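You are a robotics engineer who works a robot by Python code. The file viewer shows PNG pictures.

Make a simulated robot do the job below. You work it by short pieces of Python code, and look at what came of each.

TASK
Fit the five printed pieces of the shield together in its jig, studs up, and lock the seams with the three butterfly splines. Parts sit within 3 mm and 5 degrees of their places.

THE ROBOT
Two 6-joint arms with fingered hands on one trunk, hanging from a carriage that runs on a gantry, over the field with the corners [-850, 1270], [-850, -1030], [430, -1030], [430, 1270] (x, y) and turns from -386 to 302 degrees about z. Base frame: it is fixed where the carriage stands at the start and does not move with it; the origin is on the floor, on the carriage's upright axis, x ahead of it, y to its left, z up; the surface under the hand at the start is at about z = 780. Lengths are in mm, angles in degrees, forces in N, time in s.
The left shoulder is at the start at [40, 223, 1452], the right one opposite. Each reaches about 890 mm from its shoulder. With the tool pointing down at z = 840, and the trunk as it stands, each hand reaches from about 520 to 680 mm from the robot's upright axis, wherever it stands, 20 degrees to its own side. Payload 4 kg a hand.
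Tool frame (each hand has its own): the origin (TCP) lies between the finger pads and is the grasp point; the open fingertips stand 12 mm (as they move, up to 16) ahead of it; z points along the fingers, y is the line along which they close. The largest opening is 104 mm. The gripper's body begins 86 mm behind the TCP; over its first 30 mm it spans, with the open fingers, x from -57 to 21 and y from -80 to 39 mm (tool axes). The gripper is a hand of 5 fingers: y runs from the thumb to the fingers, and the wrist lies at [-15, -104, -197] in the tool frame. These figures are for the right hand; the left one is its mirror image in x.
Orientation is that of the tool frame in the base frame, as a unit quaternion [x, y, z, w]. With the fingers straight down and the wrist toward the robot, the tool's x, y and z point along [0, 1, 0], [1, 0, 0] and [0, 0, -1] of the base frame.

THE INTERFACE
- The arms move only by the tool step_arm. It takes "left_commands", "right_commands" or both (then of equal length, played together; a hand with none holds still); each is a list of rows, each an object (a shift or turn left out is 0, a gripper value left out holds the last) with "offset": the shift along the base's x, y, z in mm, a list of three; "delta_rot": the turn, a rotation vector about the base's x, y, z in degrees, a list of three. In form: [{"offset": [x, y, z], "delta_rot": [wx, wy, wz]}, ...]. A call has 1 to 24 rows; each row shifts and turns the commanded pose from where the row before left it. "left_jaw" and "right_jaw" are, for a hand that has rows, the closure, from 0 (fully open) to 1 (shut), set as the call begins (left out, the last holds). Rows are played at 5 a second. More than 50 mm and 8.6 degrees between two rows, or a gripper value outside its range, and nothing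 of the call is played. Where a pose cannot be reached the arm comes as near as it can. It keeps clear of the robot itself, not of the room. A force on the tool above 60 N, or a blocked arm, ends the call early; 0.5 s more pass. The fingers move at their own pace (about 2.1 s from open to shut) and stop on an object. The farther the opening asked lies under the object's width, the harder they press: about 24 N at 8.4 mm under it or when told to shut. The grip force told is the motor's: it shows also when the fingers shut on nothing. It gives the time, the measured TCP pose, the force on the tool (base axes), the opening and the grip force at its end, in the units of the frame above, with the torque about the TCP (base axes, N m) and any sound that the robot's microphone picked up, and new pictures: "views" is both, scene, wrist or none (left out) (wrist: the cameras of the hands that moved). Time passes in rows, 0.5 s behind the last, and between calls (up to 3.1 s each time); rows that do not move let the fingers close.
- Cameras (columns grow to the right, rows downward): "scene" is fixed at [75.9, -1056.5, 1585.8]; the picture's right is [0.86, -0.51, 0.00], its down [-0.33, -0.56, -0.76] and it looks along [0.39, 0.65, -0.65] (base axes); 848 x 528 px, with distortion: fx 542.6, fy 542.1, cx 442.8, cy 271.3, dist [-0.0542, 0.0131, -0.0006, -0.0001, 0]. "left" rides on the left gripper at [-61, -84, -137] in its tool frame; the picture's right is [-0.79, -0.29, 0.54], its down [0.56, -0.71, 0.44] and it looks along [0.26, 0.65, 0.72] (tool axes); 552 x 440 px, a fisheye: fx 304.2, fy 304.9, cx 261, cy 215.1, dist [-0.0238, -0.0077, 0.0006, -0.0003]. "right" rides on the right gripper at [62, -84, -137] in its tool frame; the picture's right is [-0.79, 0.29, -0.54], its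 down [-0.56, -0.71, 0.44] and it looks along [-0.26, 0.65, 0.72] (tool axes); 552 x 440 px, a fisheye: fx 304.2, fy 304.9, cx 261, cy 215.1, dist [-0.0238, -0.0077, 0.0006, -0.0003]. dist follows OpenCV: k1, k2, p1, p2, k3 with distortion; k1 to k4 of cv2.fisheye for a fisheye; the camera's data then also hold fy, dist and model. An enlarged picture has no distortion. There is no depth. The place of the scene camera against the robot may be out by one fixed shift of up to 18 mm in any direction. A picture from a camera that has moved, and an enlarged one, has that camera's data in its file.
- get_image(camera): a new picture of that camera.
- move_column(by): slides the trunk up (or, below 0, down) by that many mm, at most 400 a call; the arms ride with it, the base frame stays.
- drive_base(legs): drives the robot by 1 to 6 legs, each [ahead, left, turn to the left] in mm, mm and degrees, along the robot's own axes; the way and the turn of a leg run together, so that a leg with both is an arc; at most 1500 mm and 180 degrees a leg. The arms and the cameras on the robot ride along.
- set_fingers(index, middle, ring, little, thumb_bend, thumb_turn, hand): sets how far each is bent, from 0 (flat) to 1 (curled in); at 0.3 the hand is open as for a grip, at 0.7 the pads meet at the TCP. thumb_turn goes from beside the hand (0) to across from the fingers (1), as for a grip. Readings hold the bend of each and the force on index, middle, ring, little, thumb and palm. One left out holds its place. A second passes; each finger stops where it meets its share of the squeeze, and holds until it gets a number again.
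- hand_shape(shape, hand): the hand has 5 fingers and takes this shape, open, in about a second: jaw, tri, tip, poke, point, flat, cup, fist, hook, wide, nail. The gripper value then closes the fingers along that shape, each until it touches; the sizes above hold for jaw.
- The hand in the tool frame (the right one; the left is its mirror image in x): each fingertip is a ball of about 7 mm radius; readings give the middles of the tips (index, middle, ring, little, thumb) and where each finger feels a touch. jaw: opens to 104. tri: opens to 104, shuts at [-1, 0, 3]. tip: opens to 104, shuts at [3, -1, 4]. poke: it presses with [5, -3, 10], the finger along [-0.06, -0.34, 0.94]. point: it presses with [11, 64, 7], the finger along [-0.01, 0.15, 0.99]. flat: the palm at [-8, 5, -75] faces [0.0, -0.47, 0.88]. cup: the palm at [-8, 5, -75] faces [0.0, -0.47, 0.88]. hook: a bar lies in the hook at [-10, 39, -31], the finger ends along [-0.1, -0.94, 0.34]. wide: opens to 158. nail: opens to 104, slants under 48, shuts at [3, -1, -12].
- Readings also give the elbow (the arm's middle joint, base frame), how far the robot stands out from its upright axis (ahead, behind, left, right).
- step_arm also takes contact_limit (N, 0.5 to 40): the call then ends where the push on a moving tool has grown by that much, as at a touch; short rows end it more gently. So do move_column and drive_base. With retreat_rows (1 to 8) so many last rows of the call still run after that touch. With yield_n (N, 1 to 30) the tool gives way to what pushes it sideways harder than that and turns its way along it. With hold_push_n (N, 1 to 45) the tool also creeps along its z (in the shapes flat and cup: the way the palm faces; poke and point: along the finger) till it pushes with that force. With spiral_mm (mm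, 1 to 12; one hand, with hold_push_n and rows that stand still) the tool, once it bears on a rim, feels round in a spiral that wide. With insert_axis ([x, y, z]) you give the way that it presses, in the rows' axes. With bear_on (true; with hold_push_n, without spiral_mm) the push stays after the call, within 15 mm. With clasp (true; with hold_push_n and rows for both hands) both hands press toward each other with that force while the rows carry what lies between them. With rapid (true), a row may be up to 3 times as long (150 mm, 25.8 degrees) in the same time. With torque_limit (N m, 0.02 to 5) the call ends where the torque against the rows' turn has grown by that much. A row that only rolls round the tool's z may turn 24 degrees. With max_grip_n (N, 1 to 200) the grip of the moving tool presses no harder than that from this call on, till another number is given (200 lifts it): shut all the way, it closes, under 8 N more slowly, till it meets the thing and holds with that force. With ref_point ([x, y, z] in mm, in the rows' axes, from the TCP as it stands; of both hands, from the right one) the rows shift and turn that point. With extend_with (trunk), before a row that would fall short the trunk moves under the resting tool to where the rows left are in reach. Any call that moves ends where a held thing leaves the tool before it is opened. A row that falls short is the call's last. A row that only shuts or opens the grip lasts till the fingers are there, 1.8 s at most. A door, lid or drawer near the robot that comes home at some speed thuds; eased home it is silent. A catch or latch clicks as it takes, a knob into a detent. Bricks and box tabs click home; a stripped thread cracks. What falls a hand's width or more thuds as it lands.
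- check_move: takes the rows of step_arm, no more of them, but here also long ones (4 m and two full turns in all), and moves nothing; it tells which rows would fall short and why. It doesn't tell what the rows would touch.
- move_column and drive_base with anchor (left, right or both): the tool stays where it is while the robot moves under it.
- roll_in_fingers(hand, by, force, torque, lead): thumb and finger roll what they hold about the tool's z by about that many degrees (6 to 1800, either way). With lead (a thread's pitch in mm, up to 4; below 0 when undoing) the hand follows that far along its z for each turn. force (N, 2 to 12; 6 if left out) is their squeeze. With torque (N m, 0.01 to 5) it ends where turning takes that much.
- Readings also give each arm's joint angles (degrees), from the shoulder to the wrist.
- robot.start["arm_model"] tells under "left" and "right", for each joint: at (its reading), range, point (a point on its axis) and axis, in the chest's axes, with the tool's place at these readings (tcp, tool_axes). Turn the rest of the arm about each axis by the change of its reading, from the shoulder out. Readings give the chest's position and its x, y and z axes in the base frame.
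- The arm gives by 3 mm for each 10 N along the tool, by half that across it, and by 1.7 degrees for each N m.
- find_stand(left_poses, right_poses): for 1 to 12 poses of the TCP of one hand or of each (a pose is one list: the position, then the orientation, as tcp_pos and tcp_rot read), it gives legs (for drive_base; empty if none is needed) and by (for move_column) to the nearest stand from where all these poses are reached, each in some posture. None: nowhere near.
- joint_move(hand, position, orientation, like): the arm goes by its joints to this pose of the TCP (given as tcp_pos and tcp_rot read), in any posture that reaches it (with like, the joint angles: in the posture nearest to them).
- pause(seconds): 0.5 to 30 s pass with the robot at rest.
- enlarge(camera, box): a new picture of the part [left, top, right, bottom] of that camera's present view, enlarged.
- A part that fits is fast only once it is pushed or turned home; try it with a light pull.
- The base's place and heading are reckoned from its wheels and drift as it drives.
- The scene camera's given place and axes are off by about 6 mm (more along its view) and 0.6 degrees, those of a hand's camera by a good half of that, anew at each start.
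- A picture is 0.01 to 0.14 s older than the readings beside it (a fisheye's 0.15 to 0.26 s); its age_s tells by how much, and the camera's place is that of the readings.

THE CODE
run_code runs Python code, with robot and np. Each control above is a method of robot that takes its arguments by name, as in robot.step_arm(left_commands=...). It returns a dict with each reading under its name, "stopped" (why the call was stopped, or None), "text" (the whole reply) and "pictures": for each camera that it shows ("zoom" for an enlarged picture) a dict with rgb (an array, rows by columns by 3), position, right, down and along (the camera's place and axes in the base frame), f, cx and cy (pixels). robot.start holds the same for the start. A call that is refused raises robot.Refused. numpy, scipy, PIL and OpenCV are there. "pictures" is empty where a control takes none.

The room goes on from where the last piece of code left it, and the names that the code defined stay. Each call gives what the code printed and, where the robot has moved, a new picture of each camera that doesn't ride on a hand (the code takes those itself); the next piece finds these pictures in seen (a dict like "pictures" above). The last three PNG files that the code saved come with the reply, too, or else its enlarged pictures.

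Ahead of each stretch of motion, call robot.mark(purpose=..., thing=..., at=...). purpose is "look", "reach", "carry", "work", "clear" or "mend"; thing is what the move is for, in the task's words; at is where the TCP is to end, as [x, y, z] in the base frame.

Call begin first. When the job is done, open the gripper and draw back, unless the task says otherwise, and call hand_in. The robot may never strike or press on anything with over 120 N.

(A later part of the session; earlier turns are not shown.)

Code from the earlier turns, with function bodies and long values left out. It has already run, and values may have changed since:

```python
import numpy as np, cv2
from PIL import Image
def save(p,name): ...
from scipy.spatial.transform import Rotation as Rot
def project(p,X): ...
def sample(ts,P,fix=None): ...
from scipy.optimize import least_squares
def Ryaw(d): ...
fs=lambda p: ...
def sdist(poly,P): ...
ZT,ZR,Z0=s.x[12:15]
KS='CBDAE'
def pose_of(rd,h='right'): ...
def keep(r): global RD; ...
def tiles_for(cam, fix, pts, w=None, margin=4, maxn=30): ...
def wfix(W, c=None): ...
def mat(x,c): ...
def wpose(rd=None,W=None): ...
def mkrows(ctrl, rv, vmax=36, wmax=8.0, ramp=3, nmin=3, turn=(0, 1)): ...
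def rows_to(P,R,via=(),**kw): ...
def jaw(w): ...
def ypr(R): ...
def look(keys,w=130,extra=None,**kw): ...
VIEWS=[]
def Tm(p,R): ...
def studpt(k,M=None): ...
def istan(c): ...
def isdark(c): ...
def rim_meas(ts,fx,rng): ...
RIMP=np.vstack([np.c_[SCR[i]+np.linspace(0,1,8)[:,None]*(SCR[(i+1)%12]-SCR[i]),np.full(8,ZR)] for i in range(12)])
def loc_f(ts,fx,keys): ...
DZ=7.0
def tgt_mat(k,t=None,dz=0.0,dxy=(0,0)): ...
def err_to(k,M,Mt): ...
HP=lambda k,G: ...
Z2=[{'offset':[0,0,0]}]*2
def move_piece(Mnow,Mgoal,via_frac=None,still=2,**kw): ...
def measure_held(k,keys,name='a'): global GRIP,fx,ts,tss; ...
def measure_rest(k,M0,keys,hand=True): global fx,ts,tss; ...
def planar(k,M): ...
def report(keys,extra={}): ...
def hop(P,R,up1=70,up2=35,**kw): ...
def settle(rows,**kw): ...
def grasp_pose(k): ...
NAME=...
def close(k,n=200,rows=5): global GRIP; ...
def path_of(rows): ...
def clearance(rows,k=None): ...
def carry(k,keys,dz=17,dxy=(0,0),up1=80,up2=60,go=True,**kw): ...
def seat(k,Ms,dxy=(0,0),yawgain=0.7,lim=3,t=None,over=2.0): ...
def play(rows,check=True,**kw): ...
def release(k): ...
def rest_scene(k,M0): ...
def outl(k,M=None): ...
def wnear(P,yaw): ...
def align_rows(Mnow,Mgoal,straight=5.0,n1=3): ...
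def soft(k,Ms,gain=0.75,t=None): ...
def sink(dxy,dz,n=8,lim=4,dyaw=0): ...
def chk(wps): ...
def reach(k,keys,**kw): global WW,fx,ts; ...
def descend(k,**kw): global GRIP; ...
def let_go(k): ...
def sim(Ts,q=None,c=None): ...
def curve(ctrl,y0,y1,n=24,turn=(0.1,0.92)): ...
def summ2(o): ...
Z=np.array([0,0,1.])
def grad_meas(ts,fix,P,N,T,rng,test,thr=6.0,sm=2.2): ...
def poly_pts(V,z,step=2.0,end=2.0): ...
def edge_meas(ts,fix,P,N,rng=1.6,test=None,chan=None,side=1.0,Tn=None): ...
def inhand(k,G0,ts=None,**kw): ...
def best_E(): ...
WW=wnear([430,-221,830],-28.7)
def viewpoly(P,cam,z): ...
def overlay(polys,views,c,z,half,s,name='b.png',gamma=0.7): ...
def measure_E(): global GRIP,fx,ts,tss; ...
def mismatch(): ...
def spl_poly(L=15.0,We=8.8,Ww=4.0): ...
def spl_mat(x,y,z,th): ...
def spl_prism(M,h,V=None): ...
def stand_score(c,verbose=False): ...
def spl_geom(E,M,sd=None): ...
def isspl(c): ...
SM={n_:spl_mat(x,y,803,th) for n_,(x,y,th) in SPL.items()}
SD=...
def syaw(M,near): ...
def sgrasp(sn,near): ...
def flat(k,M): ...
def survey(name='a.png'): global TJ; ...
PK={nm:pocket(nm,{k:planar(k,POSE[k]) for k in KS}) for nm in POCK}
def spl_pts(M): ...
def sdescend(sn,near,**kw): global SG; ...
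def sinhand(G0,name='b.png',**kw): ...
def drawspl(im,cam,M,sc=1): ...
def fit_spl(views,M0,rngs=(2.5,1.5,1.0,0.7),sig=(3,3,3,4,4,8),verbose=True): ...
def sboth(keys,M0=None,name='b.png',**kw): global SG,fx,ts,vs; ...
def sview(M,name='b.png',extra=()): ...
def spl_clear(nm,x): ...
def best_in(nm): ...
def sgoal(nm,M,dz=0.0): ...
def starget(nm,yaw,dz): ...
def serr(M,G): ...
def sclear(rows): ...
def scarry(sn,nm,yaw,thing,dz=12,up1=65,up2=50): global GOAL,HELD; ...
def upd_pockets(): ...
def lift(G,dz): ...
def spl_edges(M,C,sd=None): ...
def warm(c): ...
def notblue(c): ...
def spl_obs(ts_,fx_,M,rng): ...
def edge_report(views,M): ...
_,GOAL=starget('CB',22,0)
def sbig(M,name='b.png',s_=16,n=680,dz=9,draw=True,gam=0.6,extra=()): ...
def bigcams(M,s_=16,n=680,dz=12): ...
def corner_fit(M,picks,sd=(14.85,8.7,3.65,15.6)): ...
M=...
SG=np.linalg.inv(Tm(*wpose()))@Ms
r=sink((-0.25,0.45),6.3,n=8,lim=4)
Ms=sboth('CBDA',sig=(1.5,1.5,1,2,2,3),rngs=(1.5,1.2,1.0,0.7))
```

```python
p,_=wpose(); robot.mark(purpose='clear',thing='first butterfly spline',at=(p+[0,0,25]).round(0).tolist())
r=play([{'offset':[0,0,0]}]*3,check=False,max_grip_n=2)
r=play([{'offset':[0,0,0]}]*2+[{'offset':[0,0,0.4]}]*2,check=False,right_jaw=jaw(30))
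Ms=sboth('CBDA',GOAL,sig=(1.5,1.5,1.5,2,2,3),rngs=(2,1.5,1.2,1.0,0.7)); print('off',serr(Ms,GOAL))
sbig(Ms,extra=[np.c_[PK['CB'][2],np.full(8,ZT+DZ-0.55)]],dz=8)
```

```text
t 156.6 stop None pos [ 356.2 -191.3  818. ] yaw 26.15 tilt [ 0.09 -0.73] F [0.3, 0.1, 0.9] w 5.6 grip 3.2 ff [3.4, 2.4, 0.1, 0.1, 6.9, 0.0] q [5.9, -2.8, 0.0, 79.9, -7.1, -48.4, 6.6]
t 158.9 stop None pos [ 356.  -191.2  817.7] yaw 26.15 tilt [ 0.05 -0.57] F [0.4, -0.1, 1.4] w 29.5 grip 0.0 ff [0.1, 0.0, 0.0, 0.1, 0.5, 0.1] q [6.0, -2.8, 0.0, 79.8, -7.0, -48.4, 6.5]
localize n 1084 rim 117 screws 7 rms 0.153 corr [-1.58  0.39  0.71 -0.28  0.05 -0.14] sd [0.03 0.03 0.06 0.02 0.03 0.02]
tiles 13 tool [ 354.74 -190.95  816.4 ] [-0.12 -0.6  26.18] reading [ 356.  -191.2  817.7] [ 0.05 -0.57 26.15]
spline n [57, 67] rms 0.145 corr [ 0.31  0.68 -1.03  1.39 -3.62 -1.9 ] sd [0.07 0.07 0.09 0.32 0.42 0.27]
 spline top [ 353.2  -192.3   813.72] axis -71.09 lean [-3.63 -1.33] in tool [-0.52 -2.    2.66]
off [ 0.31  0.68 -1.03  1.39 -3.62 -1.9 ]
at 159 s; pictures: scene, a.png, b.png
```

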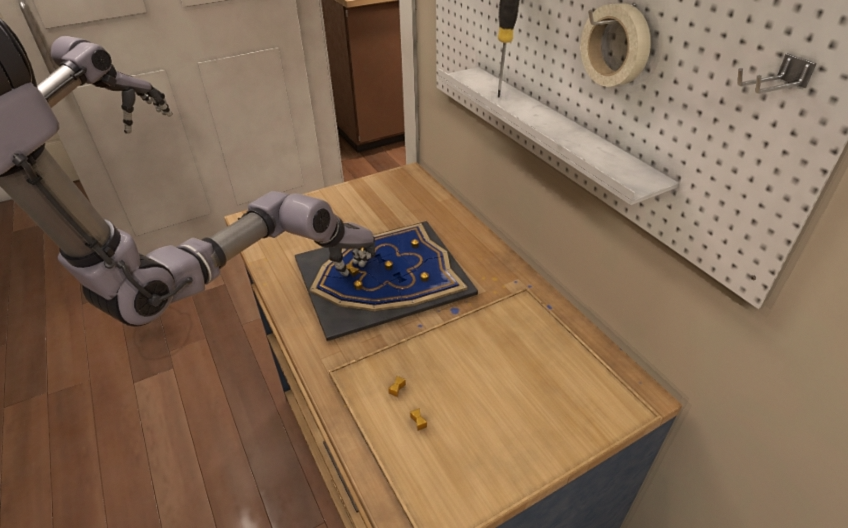

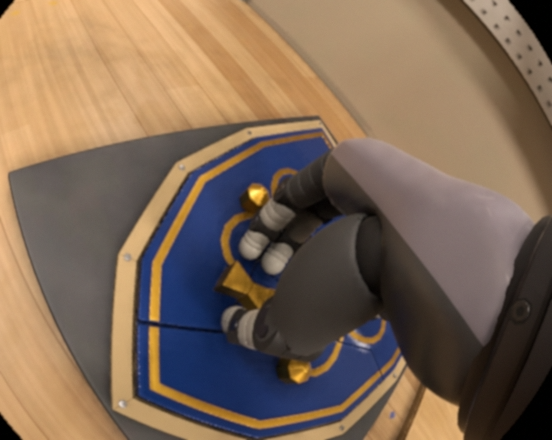

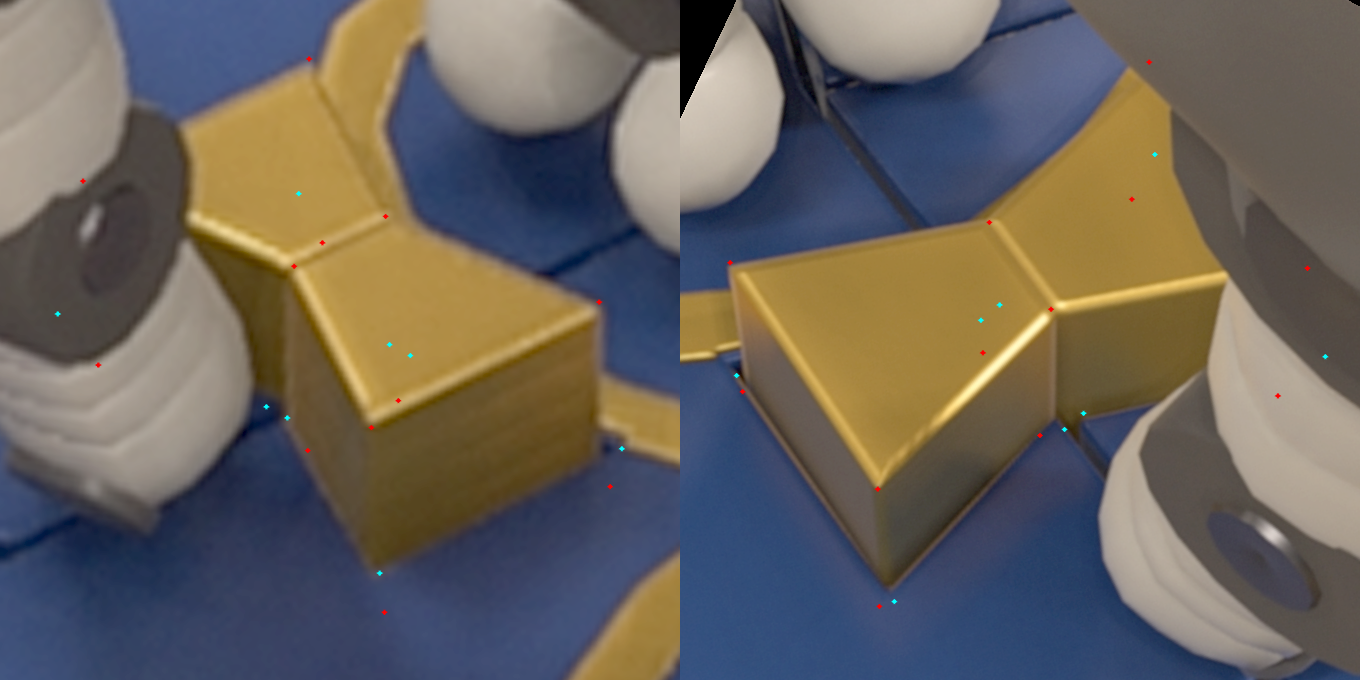

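```python
_se=spl_edges if '_se' not in globals() else _se
SEATED=False
def spl_edges(M,C,sd=None):
    E=_se(M,C,sd)
    if SEATED: E=[e for e in E if not (e[0][1]==1 and e[1][1]==1) and not (e[1][1]==1 and e[2]>0.62)]
    return E
survey(); upd_pockets(); _,GOAL=starget('CB',22,0)
SEATED=True
Ms=sboth('CBDA',lift(GOAL,-0.7),sig=(1.5,1.5,1.5,2,2,3),rngs=(1.5,1.2,1.0,0.7)); print('off',serr(Ms,GOAL)); edge_report(vs,Ms); SM['S1']=Ms
SEATED=False
```

```text
C [0.38 0.37 0.06]
B [ 1.19  0.57 -0.28]
D [ 0.18  0.31 -0.06]
A [ 0.25 -0.22  0.06]
E [0.16 0.28 0.47]
CB centre [ 353.14 -192.84] axis 108.47 halves apart: along 0.18 across -0.79
BE centre [ 425.4  -181.61] axis -90.20 halves apart: along 0.17 across -1.17
AE centre [ 434.52 -261.66] axis 92.84 halves apart: along 0.57 across -0.24
CB [ 353.24 -192.81  108.64] 0.3988270938714698
BE [ 425.26 -181.67  -89.85] 0.23736720105354475
AE [ 434.54 -261.65   92.93] 0.37966054020175133
localize n 1078 rim 112 screws 7 rms 0.071 corr [ 0.32  1.18  0.71  0.03  0.22 -0.1 ] sd [0.02 0.02 0.04 0.02 0.02 0.01]
tiles 12 tool [ 354.9  -191.16  816.5 ] [ 0.03 -0.54 26.19] reading [ 356.  -191.2  817.7] [ 0.05 -0.57 26.15]
spline n [48, 52] rms 0.137 corr [ 0.07  0.46 -0.32  2.29 -3.48  0.51] sd [0.07 0.08 0.1  0.42 0.63 0.3 ]
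 spline top [ 353.31 -192.35  813.73] axis -70.81 lean [-3.46 -2.3 ] in tool [-0.36 -1.97  2.75]
off [ 0.07  0.46 -1.02  2.29 -3.48  0.51]
{'0t-1tt': (10, 0.04), '1t-1bi': (4, -0.71), '1t-2tt': (10, 0.23), '2t-3tt': (6, 0.14), '3t-4ts': (7, -0.02), '5t-0ts': (10, 0.06), '0t-0bs': (3, 0.02)}
{'0t-1ts': (3, -0.52), '1t-2tt': (8, 0.07), '2t-3tt': (10, 0.22), '3t-4tt': (10, -0.07), '4t-4bs': (1, -0.05), '4t-5ts': (10, 0.09), '5t-0ts': (10, 0.24)}
at 159 s; pictures: a.png, b.png
```

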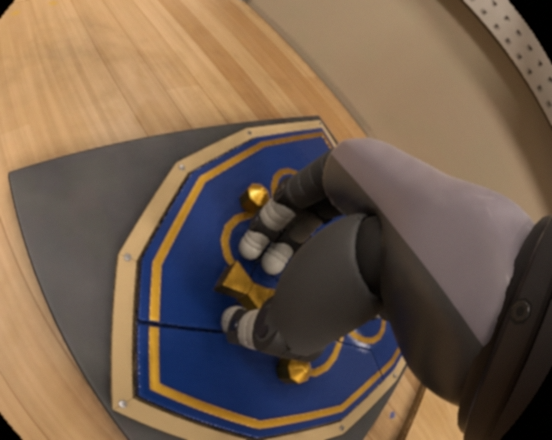

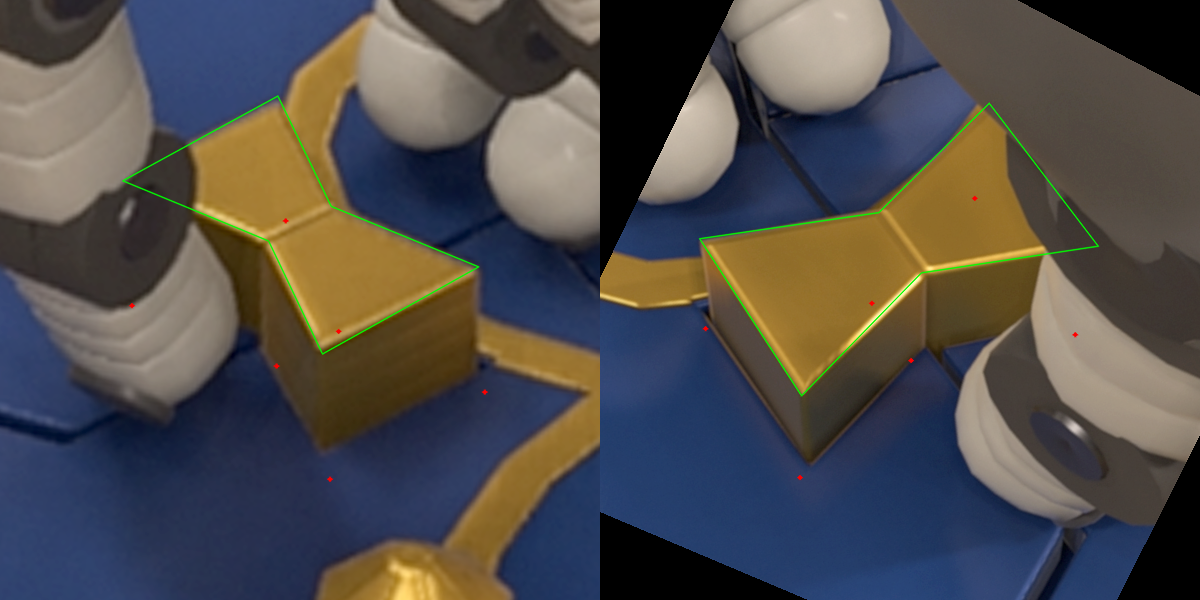

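```python
SM['S1']=lift(GOAL,-0.7)
robot.mark(purpose='mend',thing=NAME['B'],at=[397,-150,817])
Rn=Ryaw(2); P=np.r_[studpt('B')[:2],817.2]-Rn@[-1.2,4.5,0]; p,_=wpose()
rows=rows_to(P,Rn,via=[p+32*Z,p+42*Z,P+45*Z,P+35*Z],turn=(0.2,0.8),vmax=17,ramp=2.5); print(len(rows))
tipl=np.array(RD['right_fingertips'])[[0,1,4]]
def tipclear(rows):
    best=(1e9,)
    for i,T in enumerate(path_of(rows)):
        tips=tipl@T[:3,:3].T+T[:3,3]
        for m in KS:
            X=studpt(m)+[0,0,17.2]; d=np.maximum(np.linalg.norm(tips[:,:2]-X[:2],axis=1)-16,tips[:,2]-9-X[2]).min()
            if d<best[0]: best=(round(d,1),m,i/4)
        for n_,S in SM.items():
            L=(tips-S[:3,3])@S[:3,:3]; d=np.maximum(-sdist(spl_poly(),L)-7.5,L[:,2]-9).min()
            if d<best[0]: best=(round(d,1),n_,i/4)
    return best
c=tipclear(rows); print(c)
if c[0]>2:
    r=settle(rows)
    ts,fx,b=look('CBDA',extra=RIMP,sig=(3,3,1.5,0.25,0.25,0.6),rngs=(3,1.5,1.2)); save(b,'a.png'); p,R=wpose(); print('stud in tool',R.T@(studpt('B')-p),r['right_fingertips'])
```

```text
10
(np.float64(2.5), 'B', 7.5)
t 161.4 stop None pos [ 398.1 -149.5  818.3] yaw 2.11 tilt [-0.24 -0.09] F [-0.2, -0.5, -0.8] w 30.8 grip 0.1 ff [0.0, 0.0, 0.1, 0.1, 0.0, 0.1] q [18.3, -7.9, 0.0, 58.7, -34.0, -48.0, 45.3]
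localize n 796 rim 52 screws 5 rms 0.064 corr [ 1.08  1.73  0.45  0.07  0.03 -0.07] sd [0.03 0.02 0.06 0.03 0.03 0.02]
tiles 7 tool [ 398.11 -147.42  817.29] [-0.23 -0.14  2.07] reading [ 398.1 -149.5  818.3] [-0.24 -0.09  2.11]
stud in tool [-2.18  3.27 13.77] [[7.2, 22.1, 4.0], [-10.0, 22.3, 4.1], [-25.8, -8.6, -55.7], [-41.8, -10.4, -62.7], [-0.8, -22.9, 3.1]]
at 161 s; pictures: scene, a.png
```

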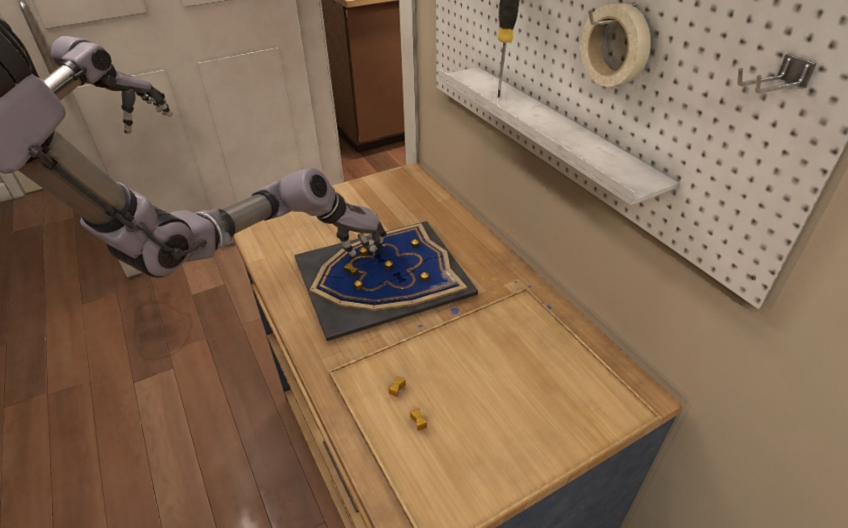

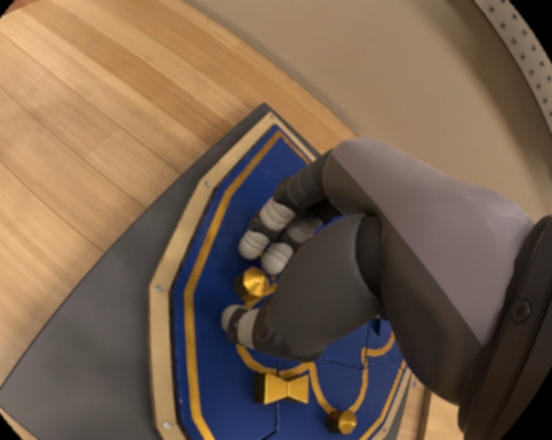

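```python
robot.mark(purpose='mend',thing=NAME['B'],at=[390,-150,817])
R=wpose()[1]; d=-R[:,1]*[1,1,0]; e=-R[:,0]*[1,1,0]*0.8/8.6
r=play([{'offset':((d+e)*s_).tolist()} for s_ in (1.5,2.2,1.8,1.3,1.0,0.8)]+Z2,check=False,contact_limit=3)
survey(); upd_pockets()
```

```text
t 163.2 stop None pos [ 389.5 -150.7  817.9] yaw 2.11 tilt [-0.24 -0.09] F [0.2, 0.6, 0.5] w 30.9 grip 0.1 ff [0.2, 0.4, 0.1, 0.0, 0.1, 0.0] q [16.7, -8.4, 0.0, 60.9, -34.2, -48.5, 44.8]
C [0.38 0.36 0.06]
B [-0.63  0.17  0.02]
D [ 0.18  0.31 -0.06]
A [ 0.25 -0.22  0.07]
E [0.18 0.31 0.43]
CB centre [ 352.3  -193.18] axis 111.71 halves apart: along 0.11 across 0.96
BE centre [ 424.55 -181.73] axis -86.98 halves apart: along -0.08 across 0.57
AE centre [ 434.52 -261.64] axis 92.84 halves apart: along 0.61 across -0.23
CB [ 352.41 -193.13  112.08] 0.3766130952987834
BE [ 424.44 -181.78  -86.44] 0.4567586903668265
AE [ 434.54 -261.63   92.93] 0.37758964842680803
at 163 s; pictures: scene, 977_zoom.png, 978_zoom.png
```

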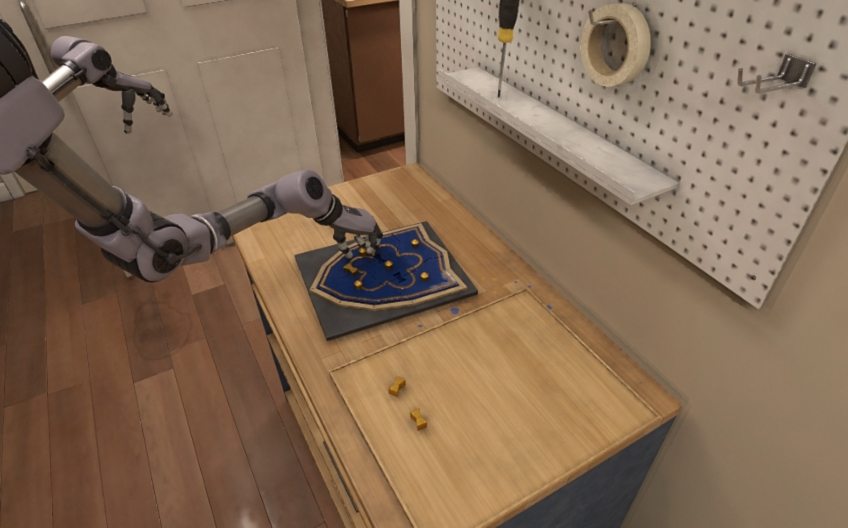

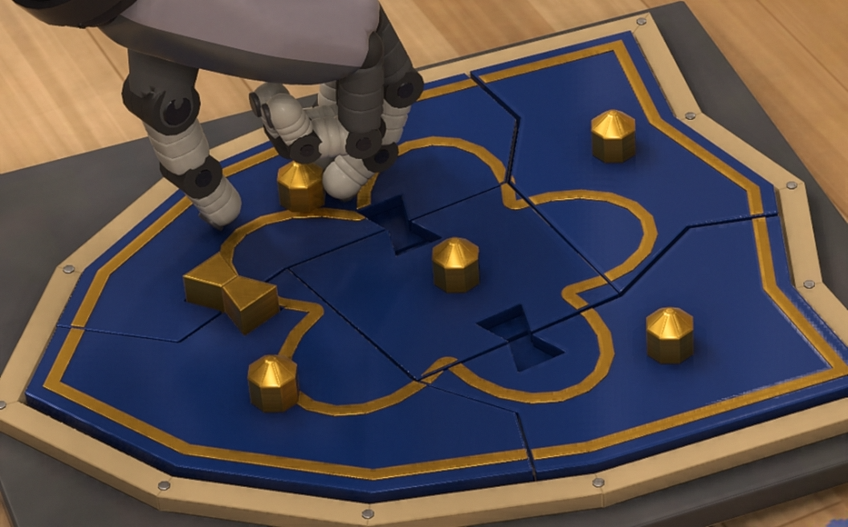

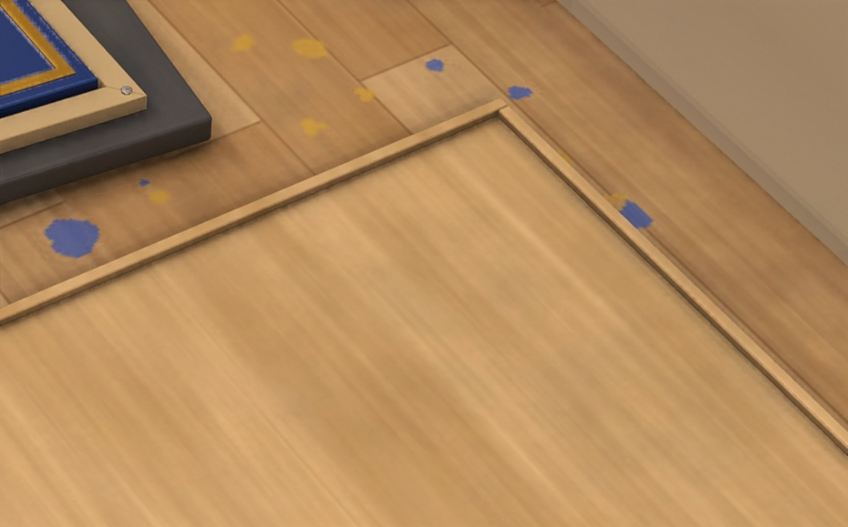

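```python
import inspect
im=robot.get_image(camera='scene')['pictures']['scene']['rgb']; Image.fromarray(im).save('a.png')
for sn in ['S2','S3']:
    t2,_=tiles_for('scene',fs,spl_pts(SM[sn]),margin=25)
    M=fit_spl([(t2,fs)],SM[sn],sig=(3,3,0.1,0.1,0.1,6),rngs=(2.5,1.5,1.0,0.7))
    print(sn,serr(M,SM[sn]))
    im=t2[0]['rgb'].copy(); drawspl(im,fs(t2[0]),SM[sn]); Image.fromarray(im).save('b.png' if sn=='S2' else 'c.png')
```

```text
spline n [105] rms 0.098 corr [ 0.18 -0.02  0.    0.03  0.01 -0.06] sd [0.05 0.09 0.1  0.1  0.1  0.18]
S2 [ 0.18 -0.02  0.    0.03  0.01 -0.06]
spline n [81] rms 0.129 corr [-0.01 -0.22 -0.   -0.02  0.03 -0.07] sd [0.05 0.09 0.1  0.1  0.1  0.21]
S3 [-0.01 -0.22 -0.   -0.02  0.03 -0.07]
at 163 s; pictures: a.png, b.png, c.png
```

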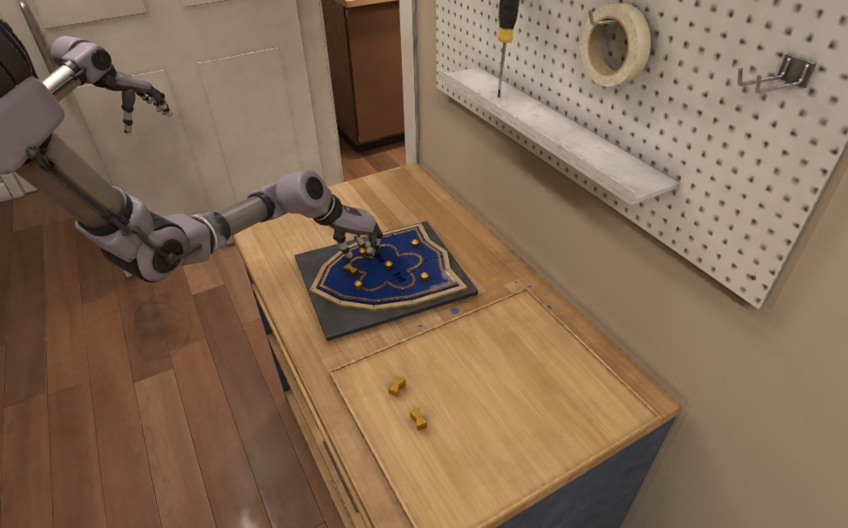

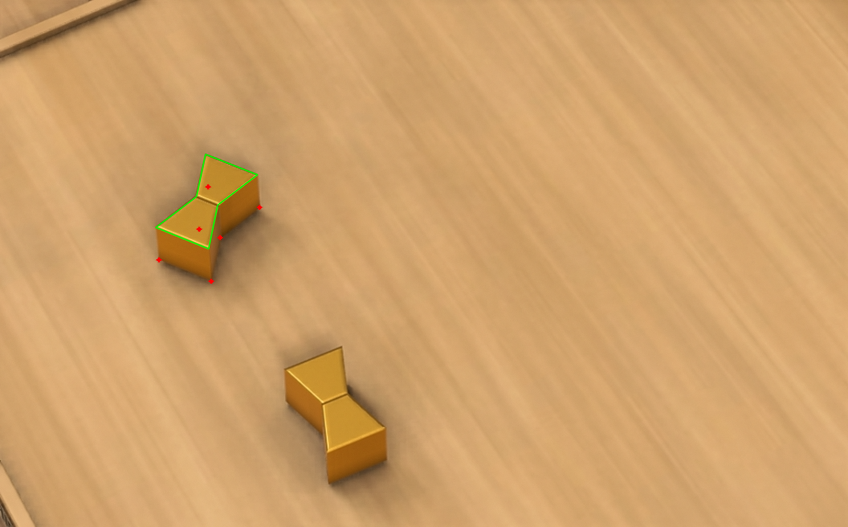

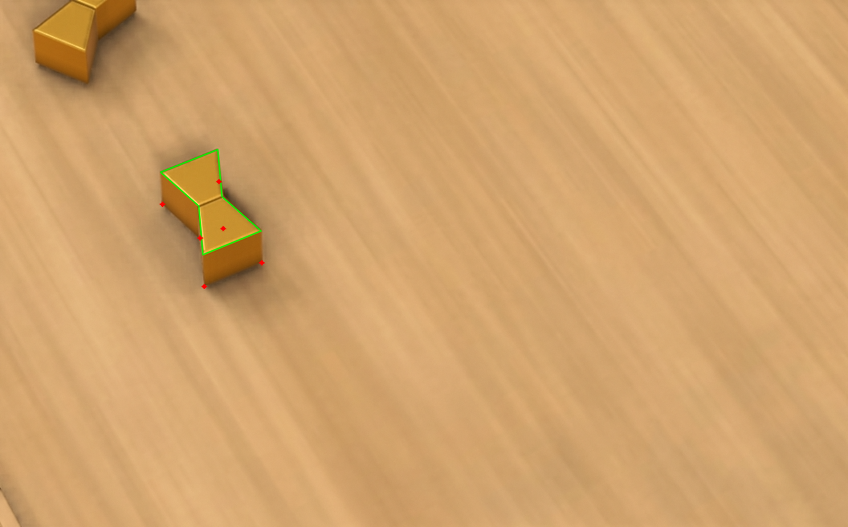

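```python
p0,R0=wpose(); print(p0,ypr(R0),'stud B',studpt('B'), 'in tool',(studpt('B')+[0,0,17.2]-p0)@R0)
P,R=sgrasp('S3',-5); print(P,ypr(R))
Wn=wnear(P,ypr(R)[2]); print('W at goal', (Wn[:3,:3]@P+Wn[:3,3])-P, Rot.from_matrix(Wn[:3,:3]).as_rotvec(degrees=True), 'W now', p0-pose_of(RD)[0])
for V,rd,(p,R_) in VIEWS[-30:]:
    print(p.round(1), (p-pose_of(rd)[0]).round(2), np.round(ypr(R_)[2],1), Rot.from_matrix(R_@pose_of(rd)[1].T).as_rotvec(degrees=True).round(2), rd['robot x, y, heading'], rd['chest position'][2])
print(tipl)
```

```text
[ 389.51 -148.61  816.88] [ 0.   -0.    2.07] stud B [ 399.68 -149.93  803.54] in tool [-1.7  10.12 -3.83]
[ 303.71 -591.73  803.15] [ 0.   -0.   -2.63]
W at goal [-0.25  0.94 -1.36] [ 0.06 -0.01 -0.04] W now [ 0.01  2.09 -1.02]
[ 399.9 -145.6  817.1] [-1.07  2.26  0.12] -74.2 [-0.09  0.03 -0.04] [-115.5, -87.9, 30.5] 1399.8
[ 423.2 -663.2  836.3] [-1.86  0.94 -1.7 ] -58.1 [ 0.19 -0.02 -0.06] [-115.5, -87.9, 30.5] 1399.8
[ 517.1 -181.8  832.5] [-0.92  1.6  -1.93] -73.5 [-0.14 -0.04  0.07] [-115.5, -87.9, 30.5] 1399.8
[ 518.5 -181.9  823.3] [-0.66  3.01 -1.14] -73.9 [-0.03 -0.04  0.02] [-115.5, -87.9, 30.5] 1399.8
[ 518.1 -181.8  816.3] [-0.51  1.23 -0.72] -73.9 [ 0.06 -0.03 -0.02] [-115.5, -87.9, 30.5] 1399.8
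[ 407.  -482.6  838.4] [-0.26  0.89 -1.74] -113.2 [-0.07 -0.16  0.01] [-115.5, -87.9, 30.5] 1399.8
[ 475.6 -292.9  831.6] [ 1.71  0.14 -0.34] 64.9 [-0.05  0.03  0.06] [-115.5, -87.9, 30.5] 1399.8
[ 476.7 -292.5  824. ] [-0.04  1.42 -1.18] 65.4 [ 0.07  0.05 -0.04] [-115.5, -87.9, 30.5] 1399.8
[ 476.4 -293.2  816.7] [ 1.17 -0.31 -1.88] 65.4 [ 0.05  0.05 -0.01] [-115.5, -87.9, 30.5] 1399.8
[ 476.4 -293.6  816.9] [ 1.14 -0.38 -1.91] 65.4 [ 0.16 -0.01 -0.05] [-115.5, -87.9, 30.5] 1399.8
[ 327.6 -695.3  837.6] [-1.17  0.94 -0.27] -115.3 [ 0.03 -0.08  0.19] [-115.5, -87.9, 30.5] 1399.8
[ 431.5 -220.4  835.2] [ 0.14  1.36 -0.34] -27.3 [-0.02 -0.07  0.05] [-115.5, -87.9, 30.5] 1399.8
[ 430.7 -221.9  824.9] [ 0.32  0.98 -1.25] -28.4 [ 0.12 -0.11  0.05] [-115.5, -87.9, 30.5] 1399.8
[ 430.6 -221.1  817.2] [-0.14  2.87 -0.4 ] -28.9 [ 0.01 -0.05  0.06] [-115.5, -87.9, 30.5] 1399.8
[ 430.6 -221.1  817. ] [-0.18  2.91 -0.54] -28.4 [-0.01 -0.08  0.03] [-115.5, -87.9, 30.5] 1399.8
[ 430.7 -221.3  817. ] [-0.09  2.85 -0.51] -27.3 [-0.04  0.09 -0.  ] [-115.5, -87.9, 30.5] 1399.8
[ 430.7 -221.1  817.3] [-0.13  2.88 -0.43] -27.3 [-0.15  0.06 -0.  ] [-115.5, -87.9, 30.5] 1399.9
[ 430.8 -221.2  817.3] [-0.14  2.86 -0.45] -28.3 [0.   0.03 0.03] [-115.5, -87.9, 30.5] 1399.8
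[ 431.1 -221.1  817.6] [-0.    2.96 -0.32] -28.3 [-0.   -0.13  0.04] [-115.5, -87.9, 30.5] 1399.8
[ 252.6 -456.4  838.2] [-0.29  1.16 -2.11] 17.0 [-0.05  0.04 -0.07] [-222.1, -234.4, 30.5] 1399.6
[ 252.8 -456.   802.9] [-0.22  0.73 -0.71] 17.5 [ 0.18 -0.05 -0.03] [-222.1, -234.4, 30.5] 1399.6
[ 355.8 -189.8  825. ] [ 0.01  1.35 -0.97] 21.9 [-0.07  0.05  0.01] [-222.1, -234.4, 30.5] 1399.6
[ 354.9 -193.1  821.6] [-0.12  0.83 -1.86] 22.8 [ 0.07 -0.16 -0.11] [-222.1, -234.4, 30.5] 1399.6
[ 355.6 -192.   820.2] [ 0.19  1.02 -1.67] 26.7 [ 0.08 -0.04  0.04] [-222.1, -234.4, 30.5] 1399.6
[ 356.  -192.3  819.9] [-0.71  1.51 -0.13] 26.3 [0.25 0.04 0.14] [-222.1, -234.4, 30.5] 1399.6
[ 355.8 -191.4  820.5] [ 0.34  1.28 -0.85] 26.2 [0.   0.01 0.05] [-222.1, -234.4, 30.5] 1399.6
[ 355.6 -190.7  816.1] [ 0.48  1.25 -1.4 ] 26.2 [0.01 0.09 0.06] [-222.1, -234.4, 30.5] 1399.6
[ 354.7 -190.9  816.4] [-1.26  0.25 -1.3 ] 26.2 [-0.17 -0.03  0.03] [-222.0, -234.4, 30.5] 1399.6
[ 354.9 -191.2  816.5] [-1.1   0.04 -1.2 ] 26.2 [-0.02  0.03  0.05] [-222.0, -234.4, 30.5] 1399.6
[ 398.1 -147.4  817.3] [ 0.01  2.08 -1.01] 2.1 [ 0.01 -0.05 -0.04] [-222.1, -234.4, 30.5] 1399.6
[[  7.2  22.1   4. ]
 [-10.   22.3   4.1]
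 [ -0.5 -19.6   3.2]]
at 163 s; pictures: none, as the robot has not moved
```

```python
Wold=WW.copy()
p0,R0=wpose(); b=np.array([4.5,0,1.5])
pre=[{'offset':[2.0,0,0.3]},{'offset':[2.5,0,1.2]}]
Pt=P+35*Z
# aim in reading frame: use W at the goal
Pr=np.linalg.inv(Wn)@np.r_[Pt,1]; Pr=Pr[:3]; pr,Rr=pose_of(RD)
s=pr+b
rv=Rot.from_matrix((Wn[:3,:3].T@R)@Rr.T).as_rotvec(degrees=True)
rows=pre+mkrows([np.zeros(3),45*Z,75*Z,Pr-s+45*Z,Pr-s],rv,vmax=38,ramp=3,turn=(0.2,0.95))
print(len(rows),tipclear(rows[2:]),tipclear(rows))
for i,T in enumerate(path_of(rows)):
    if i%4==0: print(i//4,T[:3,3].round(1))
print(robot.check_move(right_commands=rows)['text'])
```

```text
18 (np.float64(-2.1), 'B', 1.0) (np.float64(-0.8), 'B', 0.0)
0 [ 390.  -148.6  817. ]
1 [ 392.1 -148.6  817.5]
2 [ 394.  -148.6  819.9]
3 [ 393.8 -149.9  829.1]
4 [ 391.7 -159.7  846.7]
5 [ 386.1 -187.3  861.6]
6 [ 378.8 -223.1  869.4]
7 [ 371.4 -259.5  873.5]
8 [ 364.  -296.1  875.6]
9 [ 356.5 -332.7  876.3]
10 [ 349.1 -369.3  876.1]
11 [ 341.6 -405.9  874.9]
12 [ 334.1 -442.5  872.8]
13 [ 326.7 -479.   869.6]
14 [ 319.3 -515.4  865.1]
15 [ 312.3 -549.9  858.7]
16 [ 306.9 -576.   850.6]
17 [ 304.4 -588.6  842.6]
every row is in reach
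right fingertips at the last pose, as now bent (base frame): [[326.0, -587.0, 836.0], [325.0, -604.0, 836.0], [294.0, -618.0, 896.0], [291.0, -634.0, 902.0], [281.0, -592.0, 837.0]]
at 163 s; pictures: scene
```

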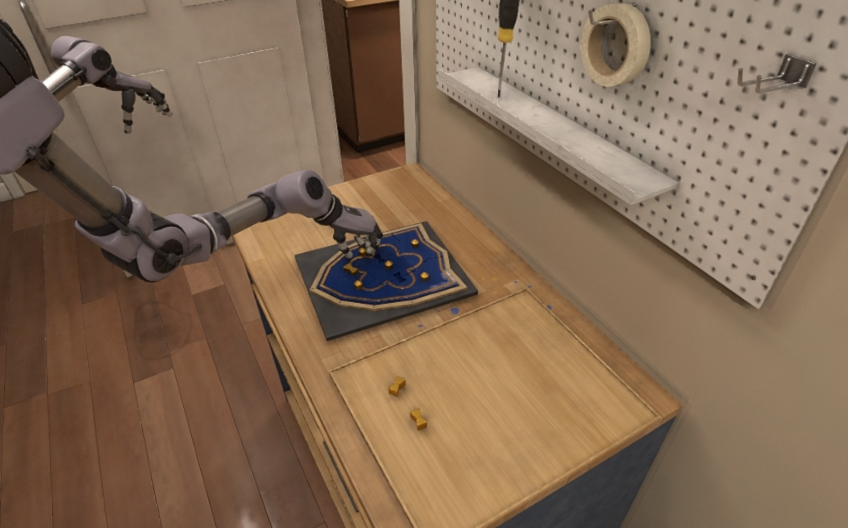

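```python
rows=pre+mkrows([np.zeros(3),40*Z,60*Z,75*Z,Pr-s+50*Z,Pr-s],rv,vmax=38,ramp=3,turn=(0.25,0.95))
print(len(rows),tipclear(rows))
for i,T in enumerate(path_of(rows)):
    if i%4==0 and i<24: print(i//4,T[:3,3].round(1))
robot.mark(purpose='reach',thing='second butterfly spline',at=P.round(0).tolist())
r=settle(rows); WW=Wn.copy()
print(wpose()[0],ypr(wpose()[1]))
survey()
G0=np.linalg.inv(Tm(*wpose()))@SM['S3']; print('expected',G0[:3,3]); G=sinhand(G0,sig=(3,3,3,0.3,0.3,1.5))
save(robot.get_image(camera='right')['pictures']['right'],'a.png')
```

```text
19 (np.float64(-0.8), 'B', 0.0)
0 [ 390.  -148.6  817. ]
1 [ 392.1 -148.6  817.5]
2 [ 394.  -148.6  819.9]
3 [ 394.  -148.8  828.8]
4 [ 393.1 -153.3  847.8]
5 [ 388.9 -173.7  867.4]
t 167.5 stop None pos [ 303.9 -591.7  840.1] yaw -2.43 tilt [ 0.24 -0.36] F [-0.1, 0.0, 0.4] w 31.0 grip 0.0 ff [0.0, 0.1, 0.0, 0.0, 0.0, 0.0] q [-41.0, 48.9, 0.0, 93.1, -2.3, -28.2, 75.6]
[ 303.64 -590.8   838.74] [ 0.3  -0.37 -2.48]
C [0.4  0.38 0.07]
B [-0.66  0.19  0.06]
D [ 0.18  0.32 -0.06]
A [ 0.25 -0.22  0.06]
E [0.15 0.29 0.46]
CB centre [ 352.31 -193.18] axis 111.78 halves apart: along 0.09 across 0.99
BE centre [ 424.52 -181.72] axis -87.03 halves apart: along -0.02 across 0.54
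AE centre [ 434.51 -261.65] axis 92.87 halves apart: along 0.59 across -0.22
expected [-1.27 -1.9  35.98]
spline n [82] rms 0.103 corr [ 1.09 -0.28 -1.04  0.14  0.2  -0.44] sd [0.21 0.31 0.69 0.27 0.25 0.23]
 spline top in tool [-0.17 -2.18 34.94] axes x [-1.   -0.03  0.  ] z [-0.    0.01 -1.  ]
at 168 s; pictures: scene, b.png, a.png
```

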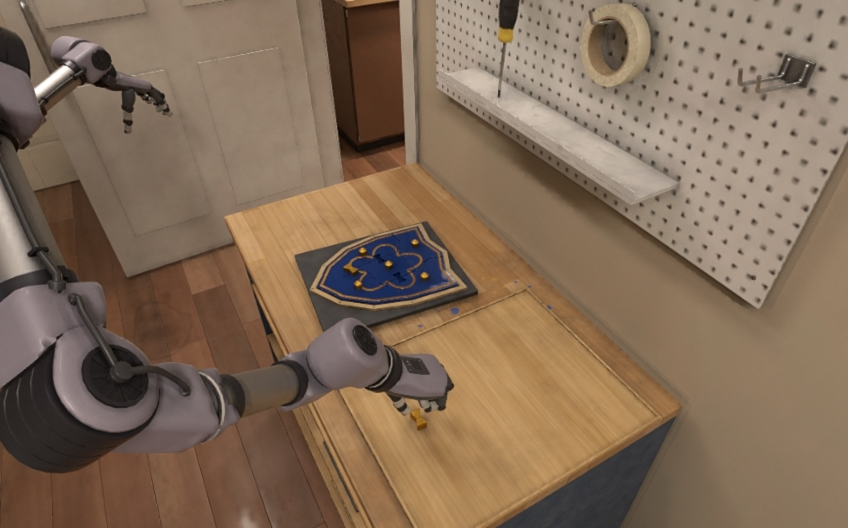

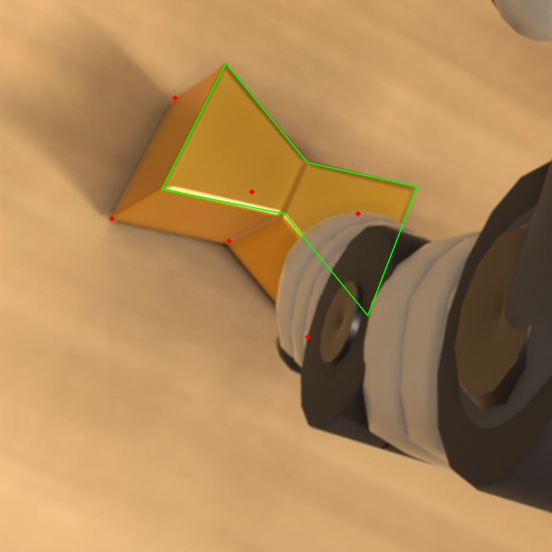

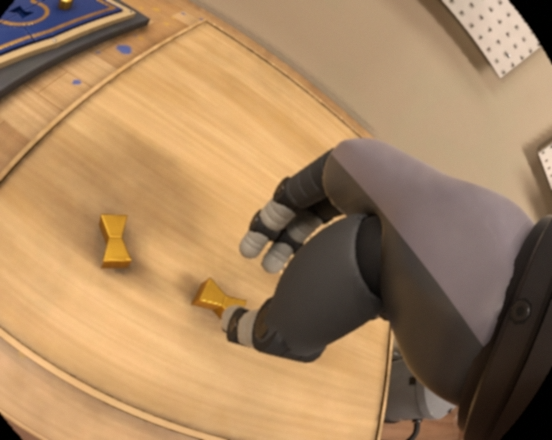

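```python
p,R_=wpose(); ptrue=SM['S3'][:3,3]-R_@G[:3,3]; print(ptrue,p,ptrue-pose_of(RD)[0])
WW[:3,3]+=(ptrue-p)*np.array([0.8,0.8,0.5])
print(wpose()[0])
sdescend('S3',-3,contact_limit=4)
```

```text
[ 303.89 -591.9   837.7 ] [ 303.64 -590.8   838.74] [-0.01 -0.2  -2.4 ]
[ 303.84 -591.68  838.22]
t 169.8 stop None pos [ 303.7 -593.   805.7] yaw -2.68 tilt [-0.17  0.21] F [-0.6, -0.4, -0.2] w 31.0 grip 0.1 ff [0.0, 0.0, 0.0, 0.0, 0.0, 0.1] q [-34.3, 41.9, 0.0, 86.6, 0.4, -26.9, 64.8]
spline n [88] rms 0.078 corr [ 0.04 -0.2  -0.94  0.21  0.09 -0.92] sd [0.17 0.25 0.43 0.26 0.24 0.23]
 spline top in tool [ 0.96 -1.88  0.13] axes x [-1.   -0.02  0.01] z [-0.01  0.   -1.  ]
at 170 s; pictures: scene, b.png
```

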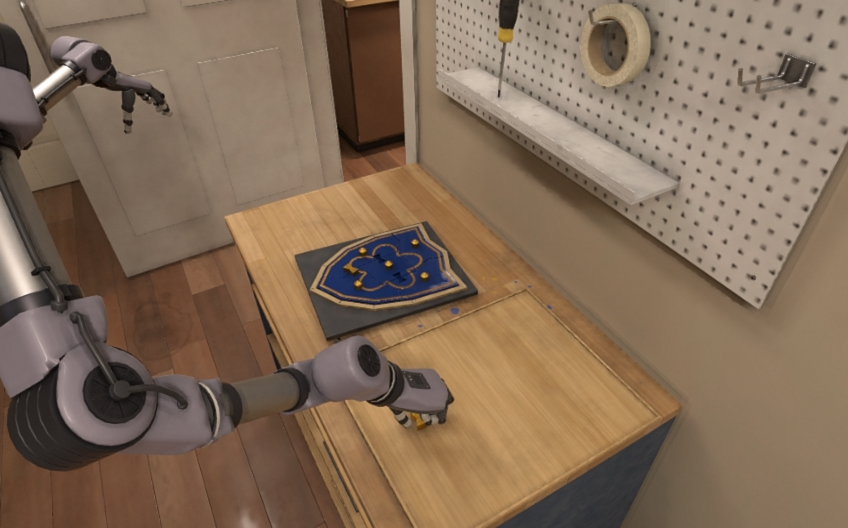

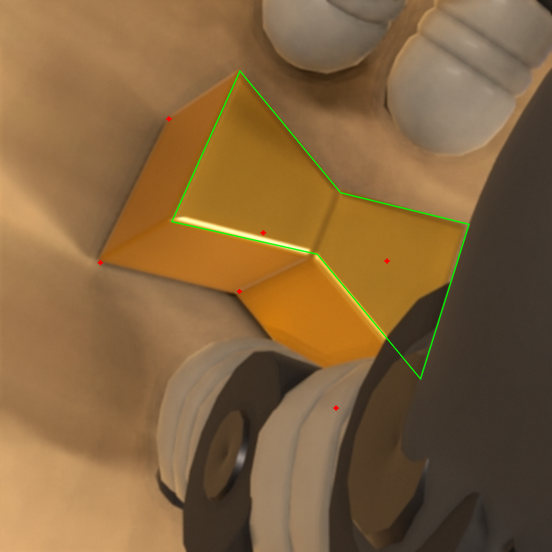

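```python
r=play([{'offset':[0,0,0]}]*6,check=False,right_jaw=1.0,max_grip_n=200)
print(r['right_fingertips'])
G0=SG.copy(); G0[:3,3]=[-0.2,-2.4,0.1]
SG=sinhand(G0,sig=(2,2,1.5,2,2,3))
```

```text
t 172.1 stop None pos [ 303.7 -592.9  805.8] yaw -2.68 tilt [-0.17  0.21] F [-0.5, -0.1, -0.4] w 7.2 grip 17.1 ff [7.8, 8.2, 0.0, 0.0, 15.7, 0.1] q [-34.3, 41.9, 0.0, 86.6, 0.4, -26.9, 64.8]
[[5.9, 10.2, 2.9], [-9.6, 9.1, 4.1], [-26.3, -7.1, -62.9], [-42.1, -10.4, -67.6], [0.3, -11.7, 1.7]]
spline n [57] rms 0.068 corr [ 0.73  0.31 -0.63  3.68  0.61  4.72] sd [0.3  0.5  0.87 0.75 0.53 0.36]
 spline top in tool [ 0.53 -2.09 -0.53] axes x [-0.99 -0.1   0.01] z [-0.02  0.07 -1.  ]
at 172 s; pictures: scene, b.png
```

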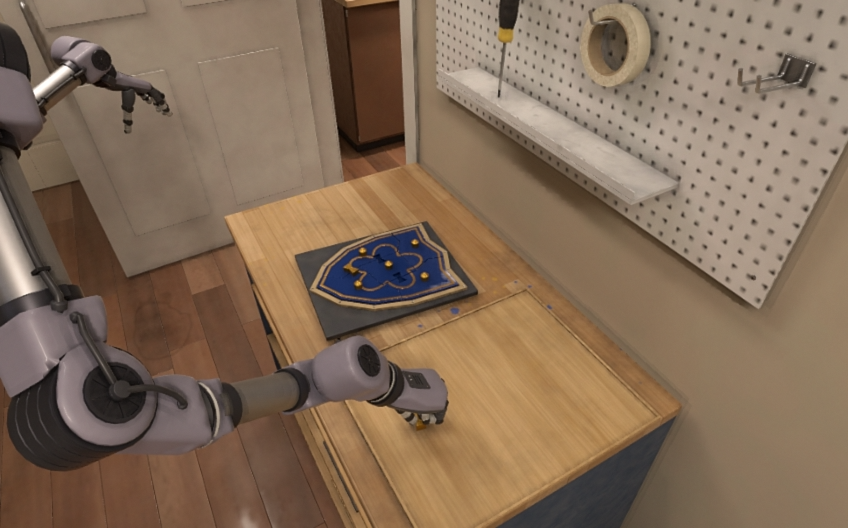

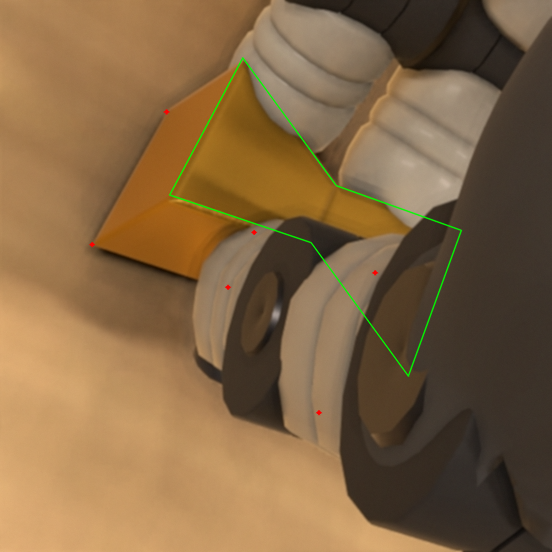

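```python
M=Tm(*wpose())@SG
fx=wfix(WW)
t1,_=tiles_for('right',fx,spl_pts(M),w=92,margin=12); t2,_=tiles_for('scene',fs,spl_pts(M),margin=25); vs=[(t2,fs),(t1,fx)]
M2=fit_spl(vs,M,sig=(1.5,1.5,1,2,2,3),rngs=(1.5,1.2,1.0,0.7)); print(M2[:3,3],np.degrees(M2[:2,2]),np.degrees(np.arctan2(M2[1,0],M2[0,0])))
print((np.linalg.inv(Tm(*wpose()))@M2).round(3))
sbig(M2,dz=9)
```

```text
spline n [17, 58] rms 0.106 corr [ 0.12 -0.64 -1.1   0.96  0.25  0.09] sd [0.12 0.07 0.15 0.46 0.65 0.32]
[ 301.7  -592.86  803.35] [ 4.03 -1.99] -98.44759448262725
[[-0.99 -0.1  -0.04 -0.1 ]
 [-0.1   0.99  0.07 -1.94]
 [ 0.03  0.07 -1.    0.57]
 [ 0.    0.    0.    1.  ]]
at 172 s; pictures: b.png
```

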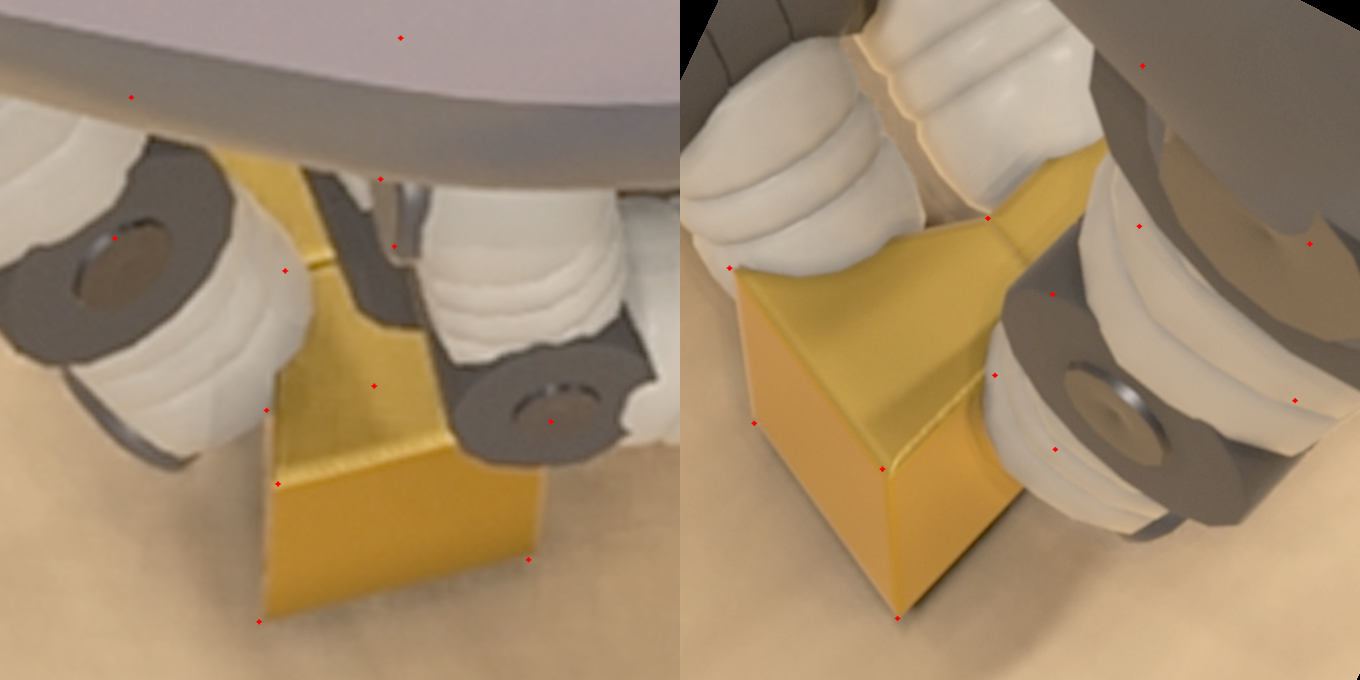

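```python
SG=np.linalg.inv(Tm(*wpose()))@M2
rv=Rot.from_matrix(SG[:3,:3]@Rot.from_rotvec([0,180,0],degrees=True).as_matrix().T).as_rotvec(degrees=True); print(rv)
rv[1]*=0.4; SG[:3,:3]=Rot.from_rotvec(rv,degrees=True).as_matrix()@Rot.from_rotvec([0,180,0],degrees=True).as_matrix(); SG[:3,3]=[0.1,-2.0,0.0]
print(SG.round(3))
upd_pockets(); print(best_in('BE'))
SEATED=False
T,GOAL=starget('BE',8,12); print(T[:3,3],ypr(T[:3,:3]))
pn=wpose()[0]
WW=wnear(T[:3,3],ypr(T[:3,:3])[2]); print(wpose()[0]-pn)
Ms=scarry('S3','BE',8,'second butterfly spline')
```

```text
[4.16 1.94 5.66]
[[-0.99 -0.1  -0.02  0.1 ]
 [-0.1   0.99  0.07 -2.  ]
 [ 0.01  0.07 -1.    0.  ]
 [ 0.    0.    0.    1.  ]]
CB [ 352.41 -193.12  112.11] 0.37091196983151686
BE [ 424.41 -181.77  -86.48] 0.4523756607649091
AE [ 434.53 -261.64   92.96] 0.3776150536861072
[ 424.41 -181.77  -86.48]
[ 426.39 -181.55  826.9 ] [-0.02 -4.05  9.22]
[-0.05  1.27  0.62]
[ 426.39 -181.55  826.9 ] [-0.02 -4.05  9.22]
18 clear 4.012483419696082
Traceback (most recent call last):
  File "code119", line 10, in <module>
    Ms=scarry('S3','BE',8,'second butterfly spline')
  File "code98", line 33, in scarry
    rows=rows_to(P,T[:3,:3],via=[p+0.6*up1*Z,p+up1*Z,P+up2*Z,P+0.5*up2*Z],turn=(0.15,0.8),vmax=34,ramp=3.5); c=sclear(rows); print(len(rows),'clear',c); assert c>6
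                                                                                                                                                                ^^^
AssertionError
at 172 s; pictures: none, as the robot has not moved
```

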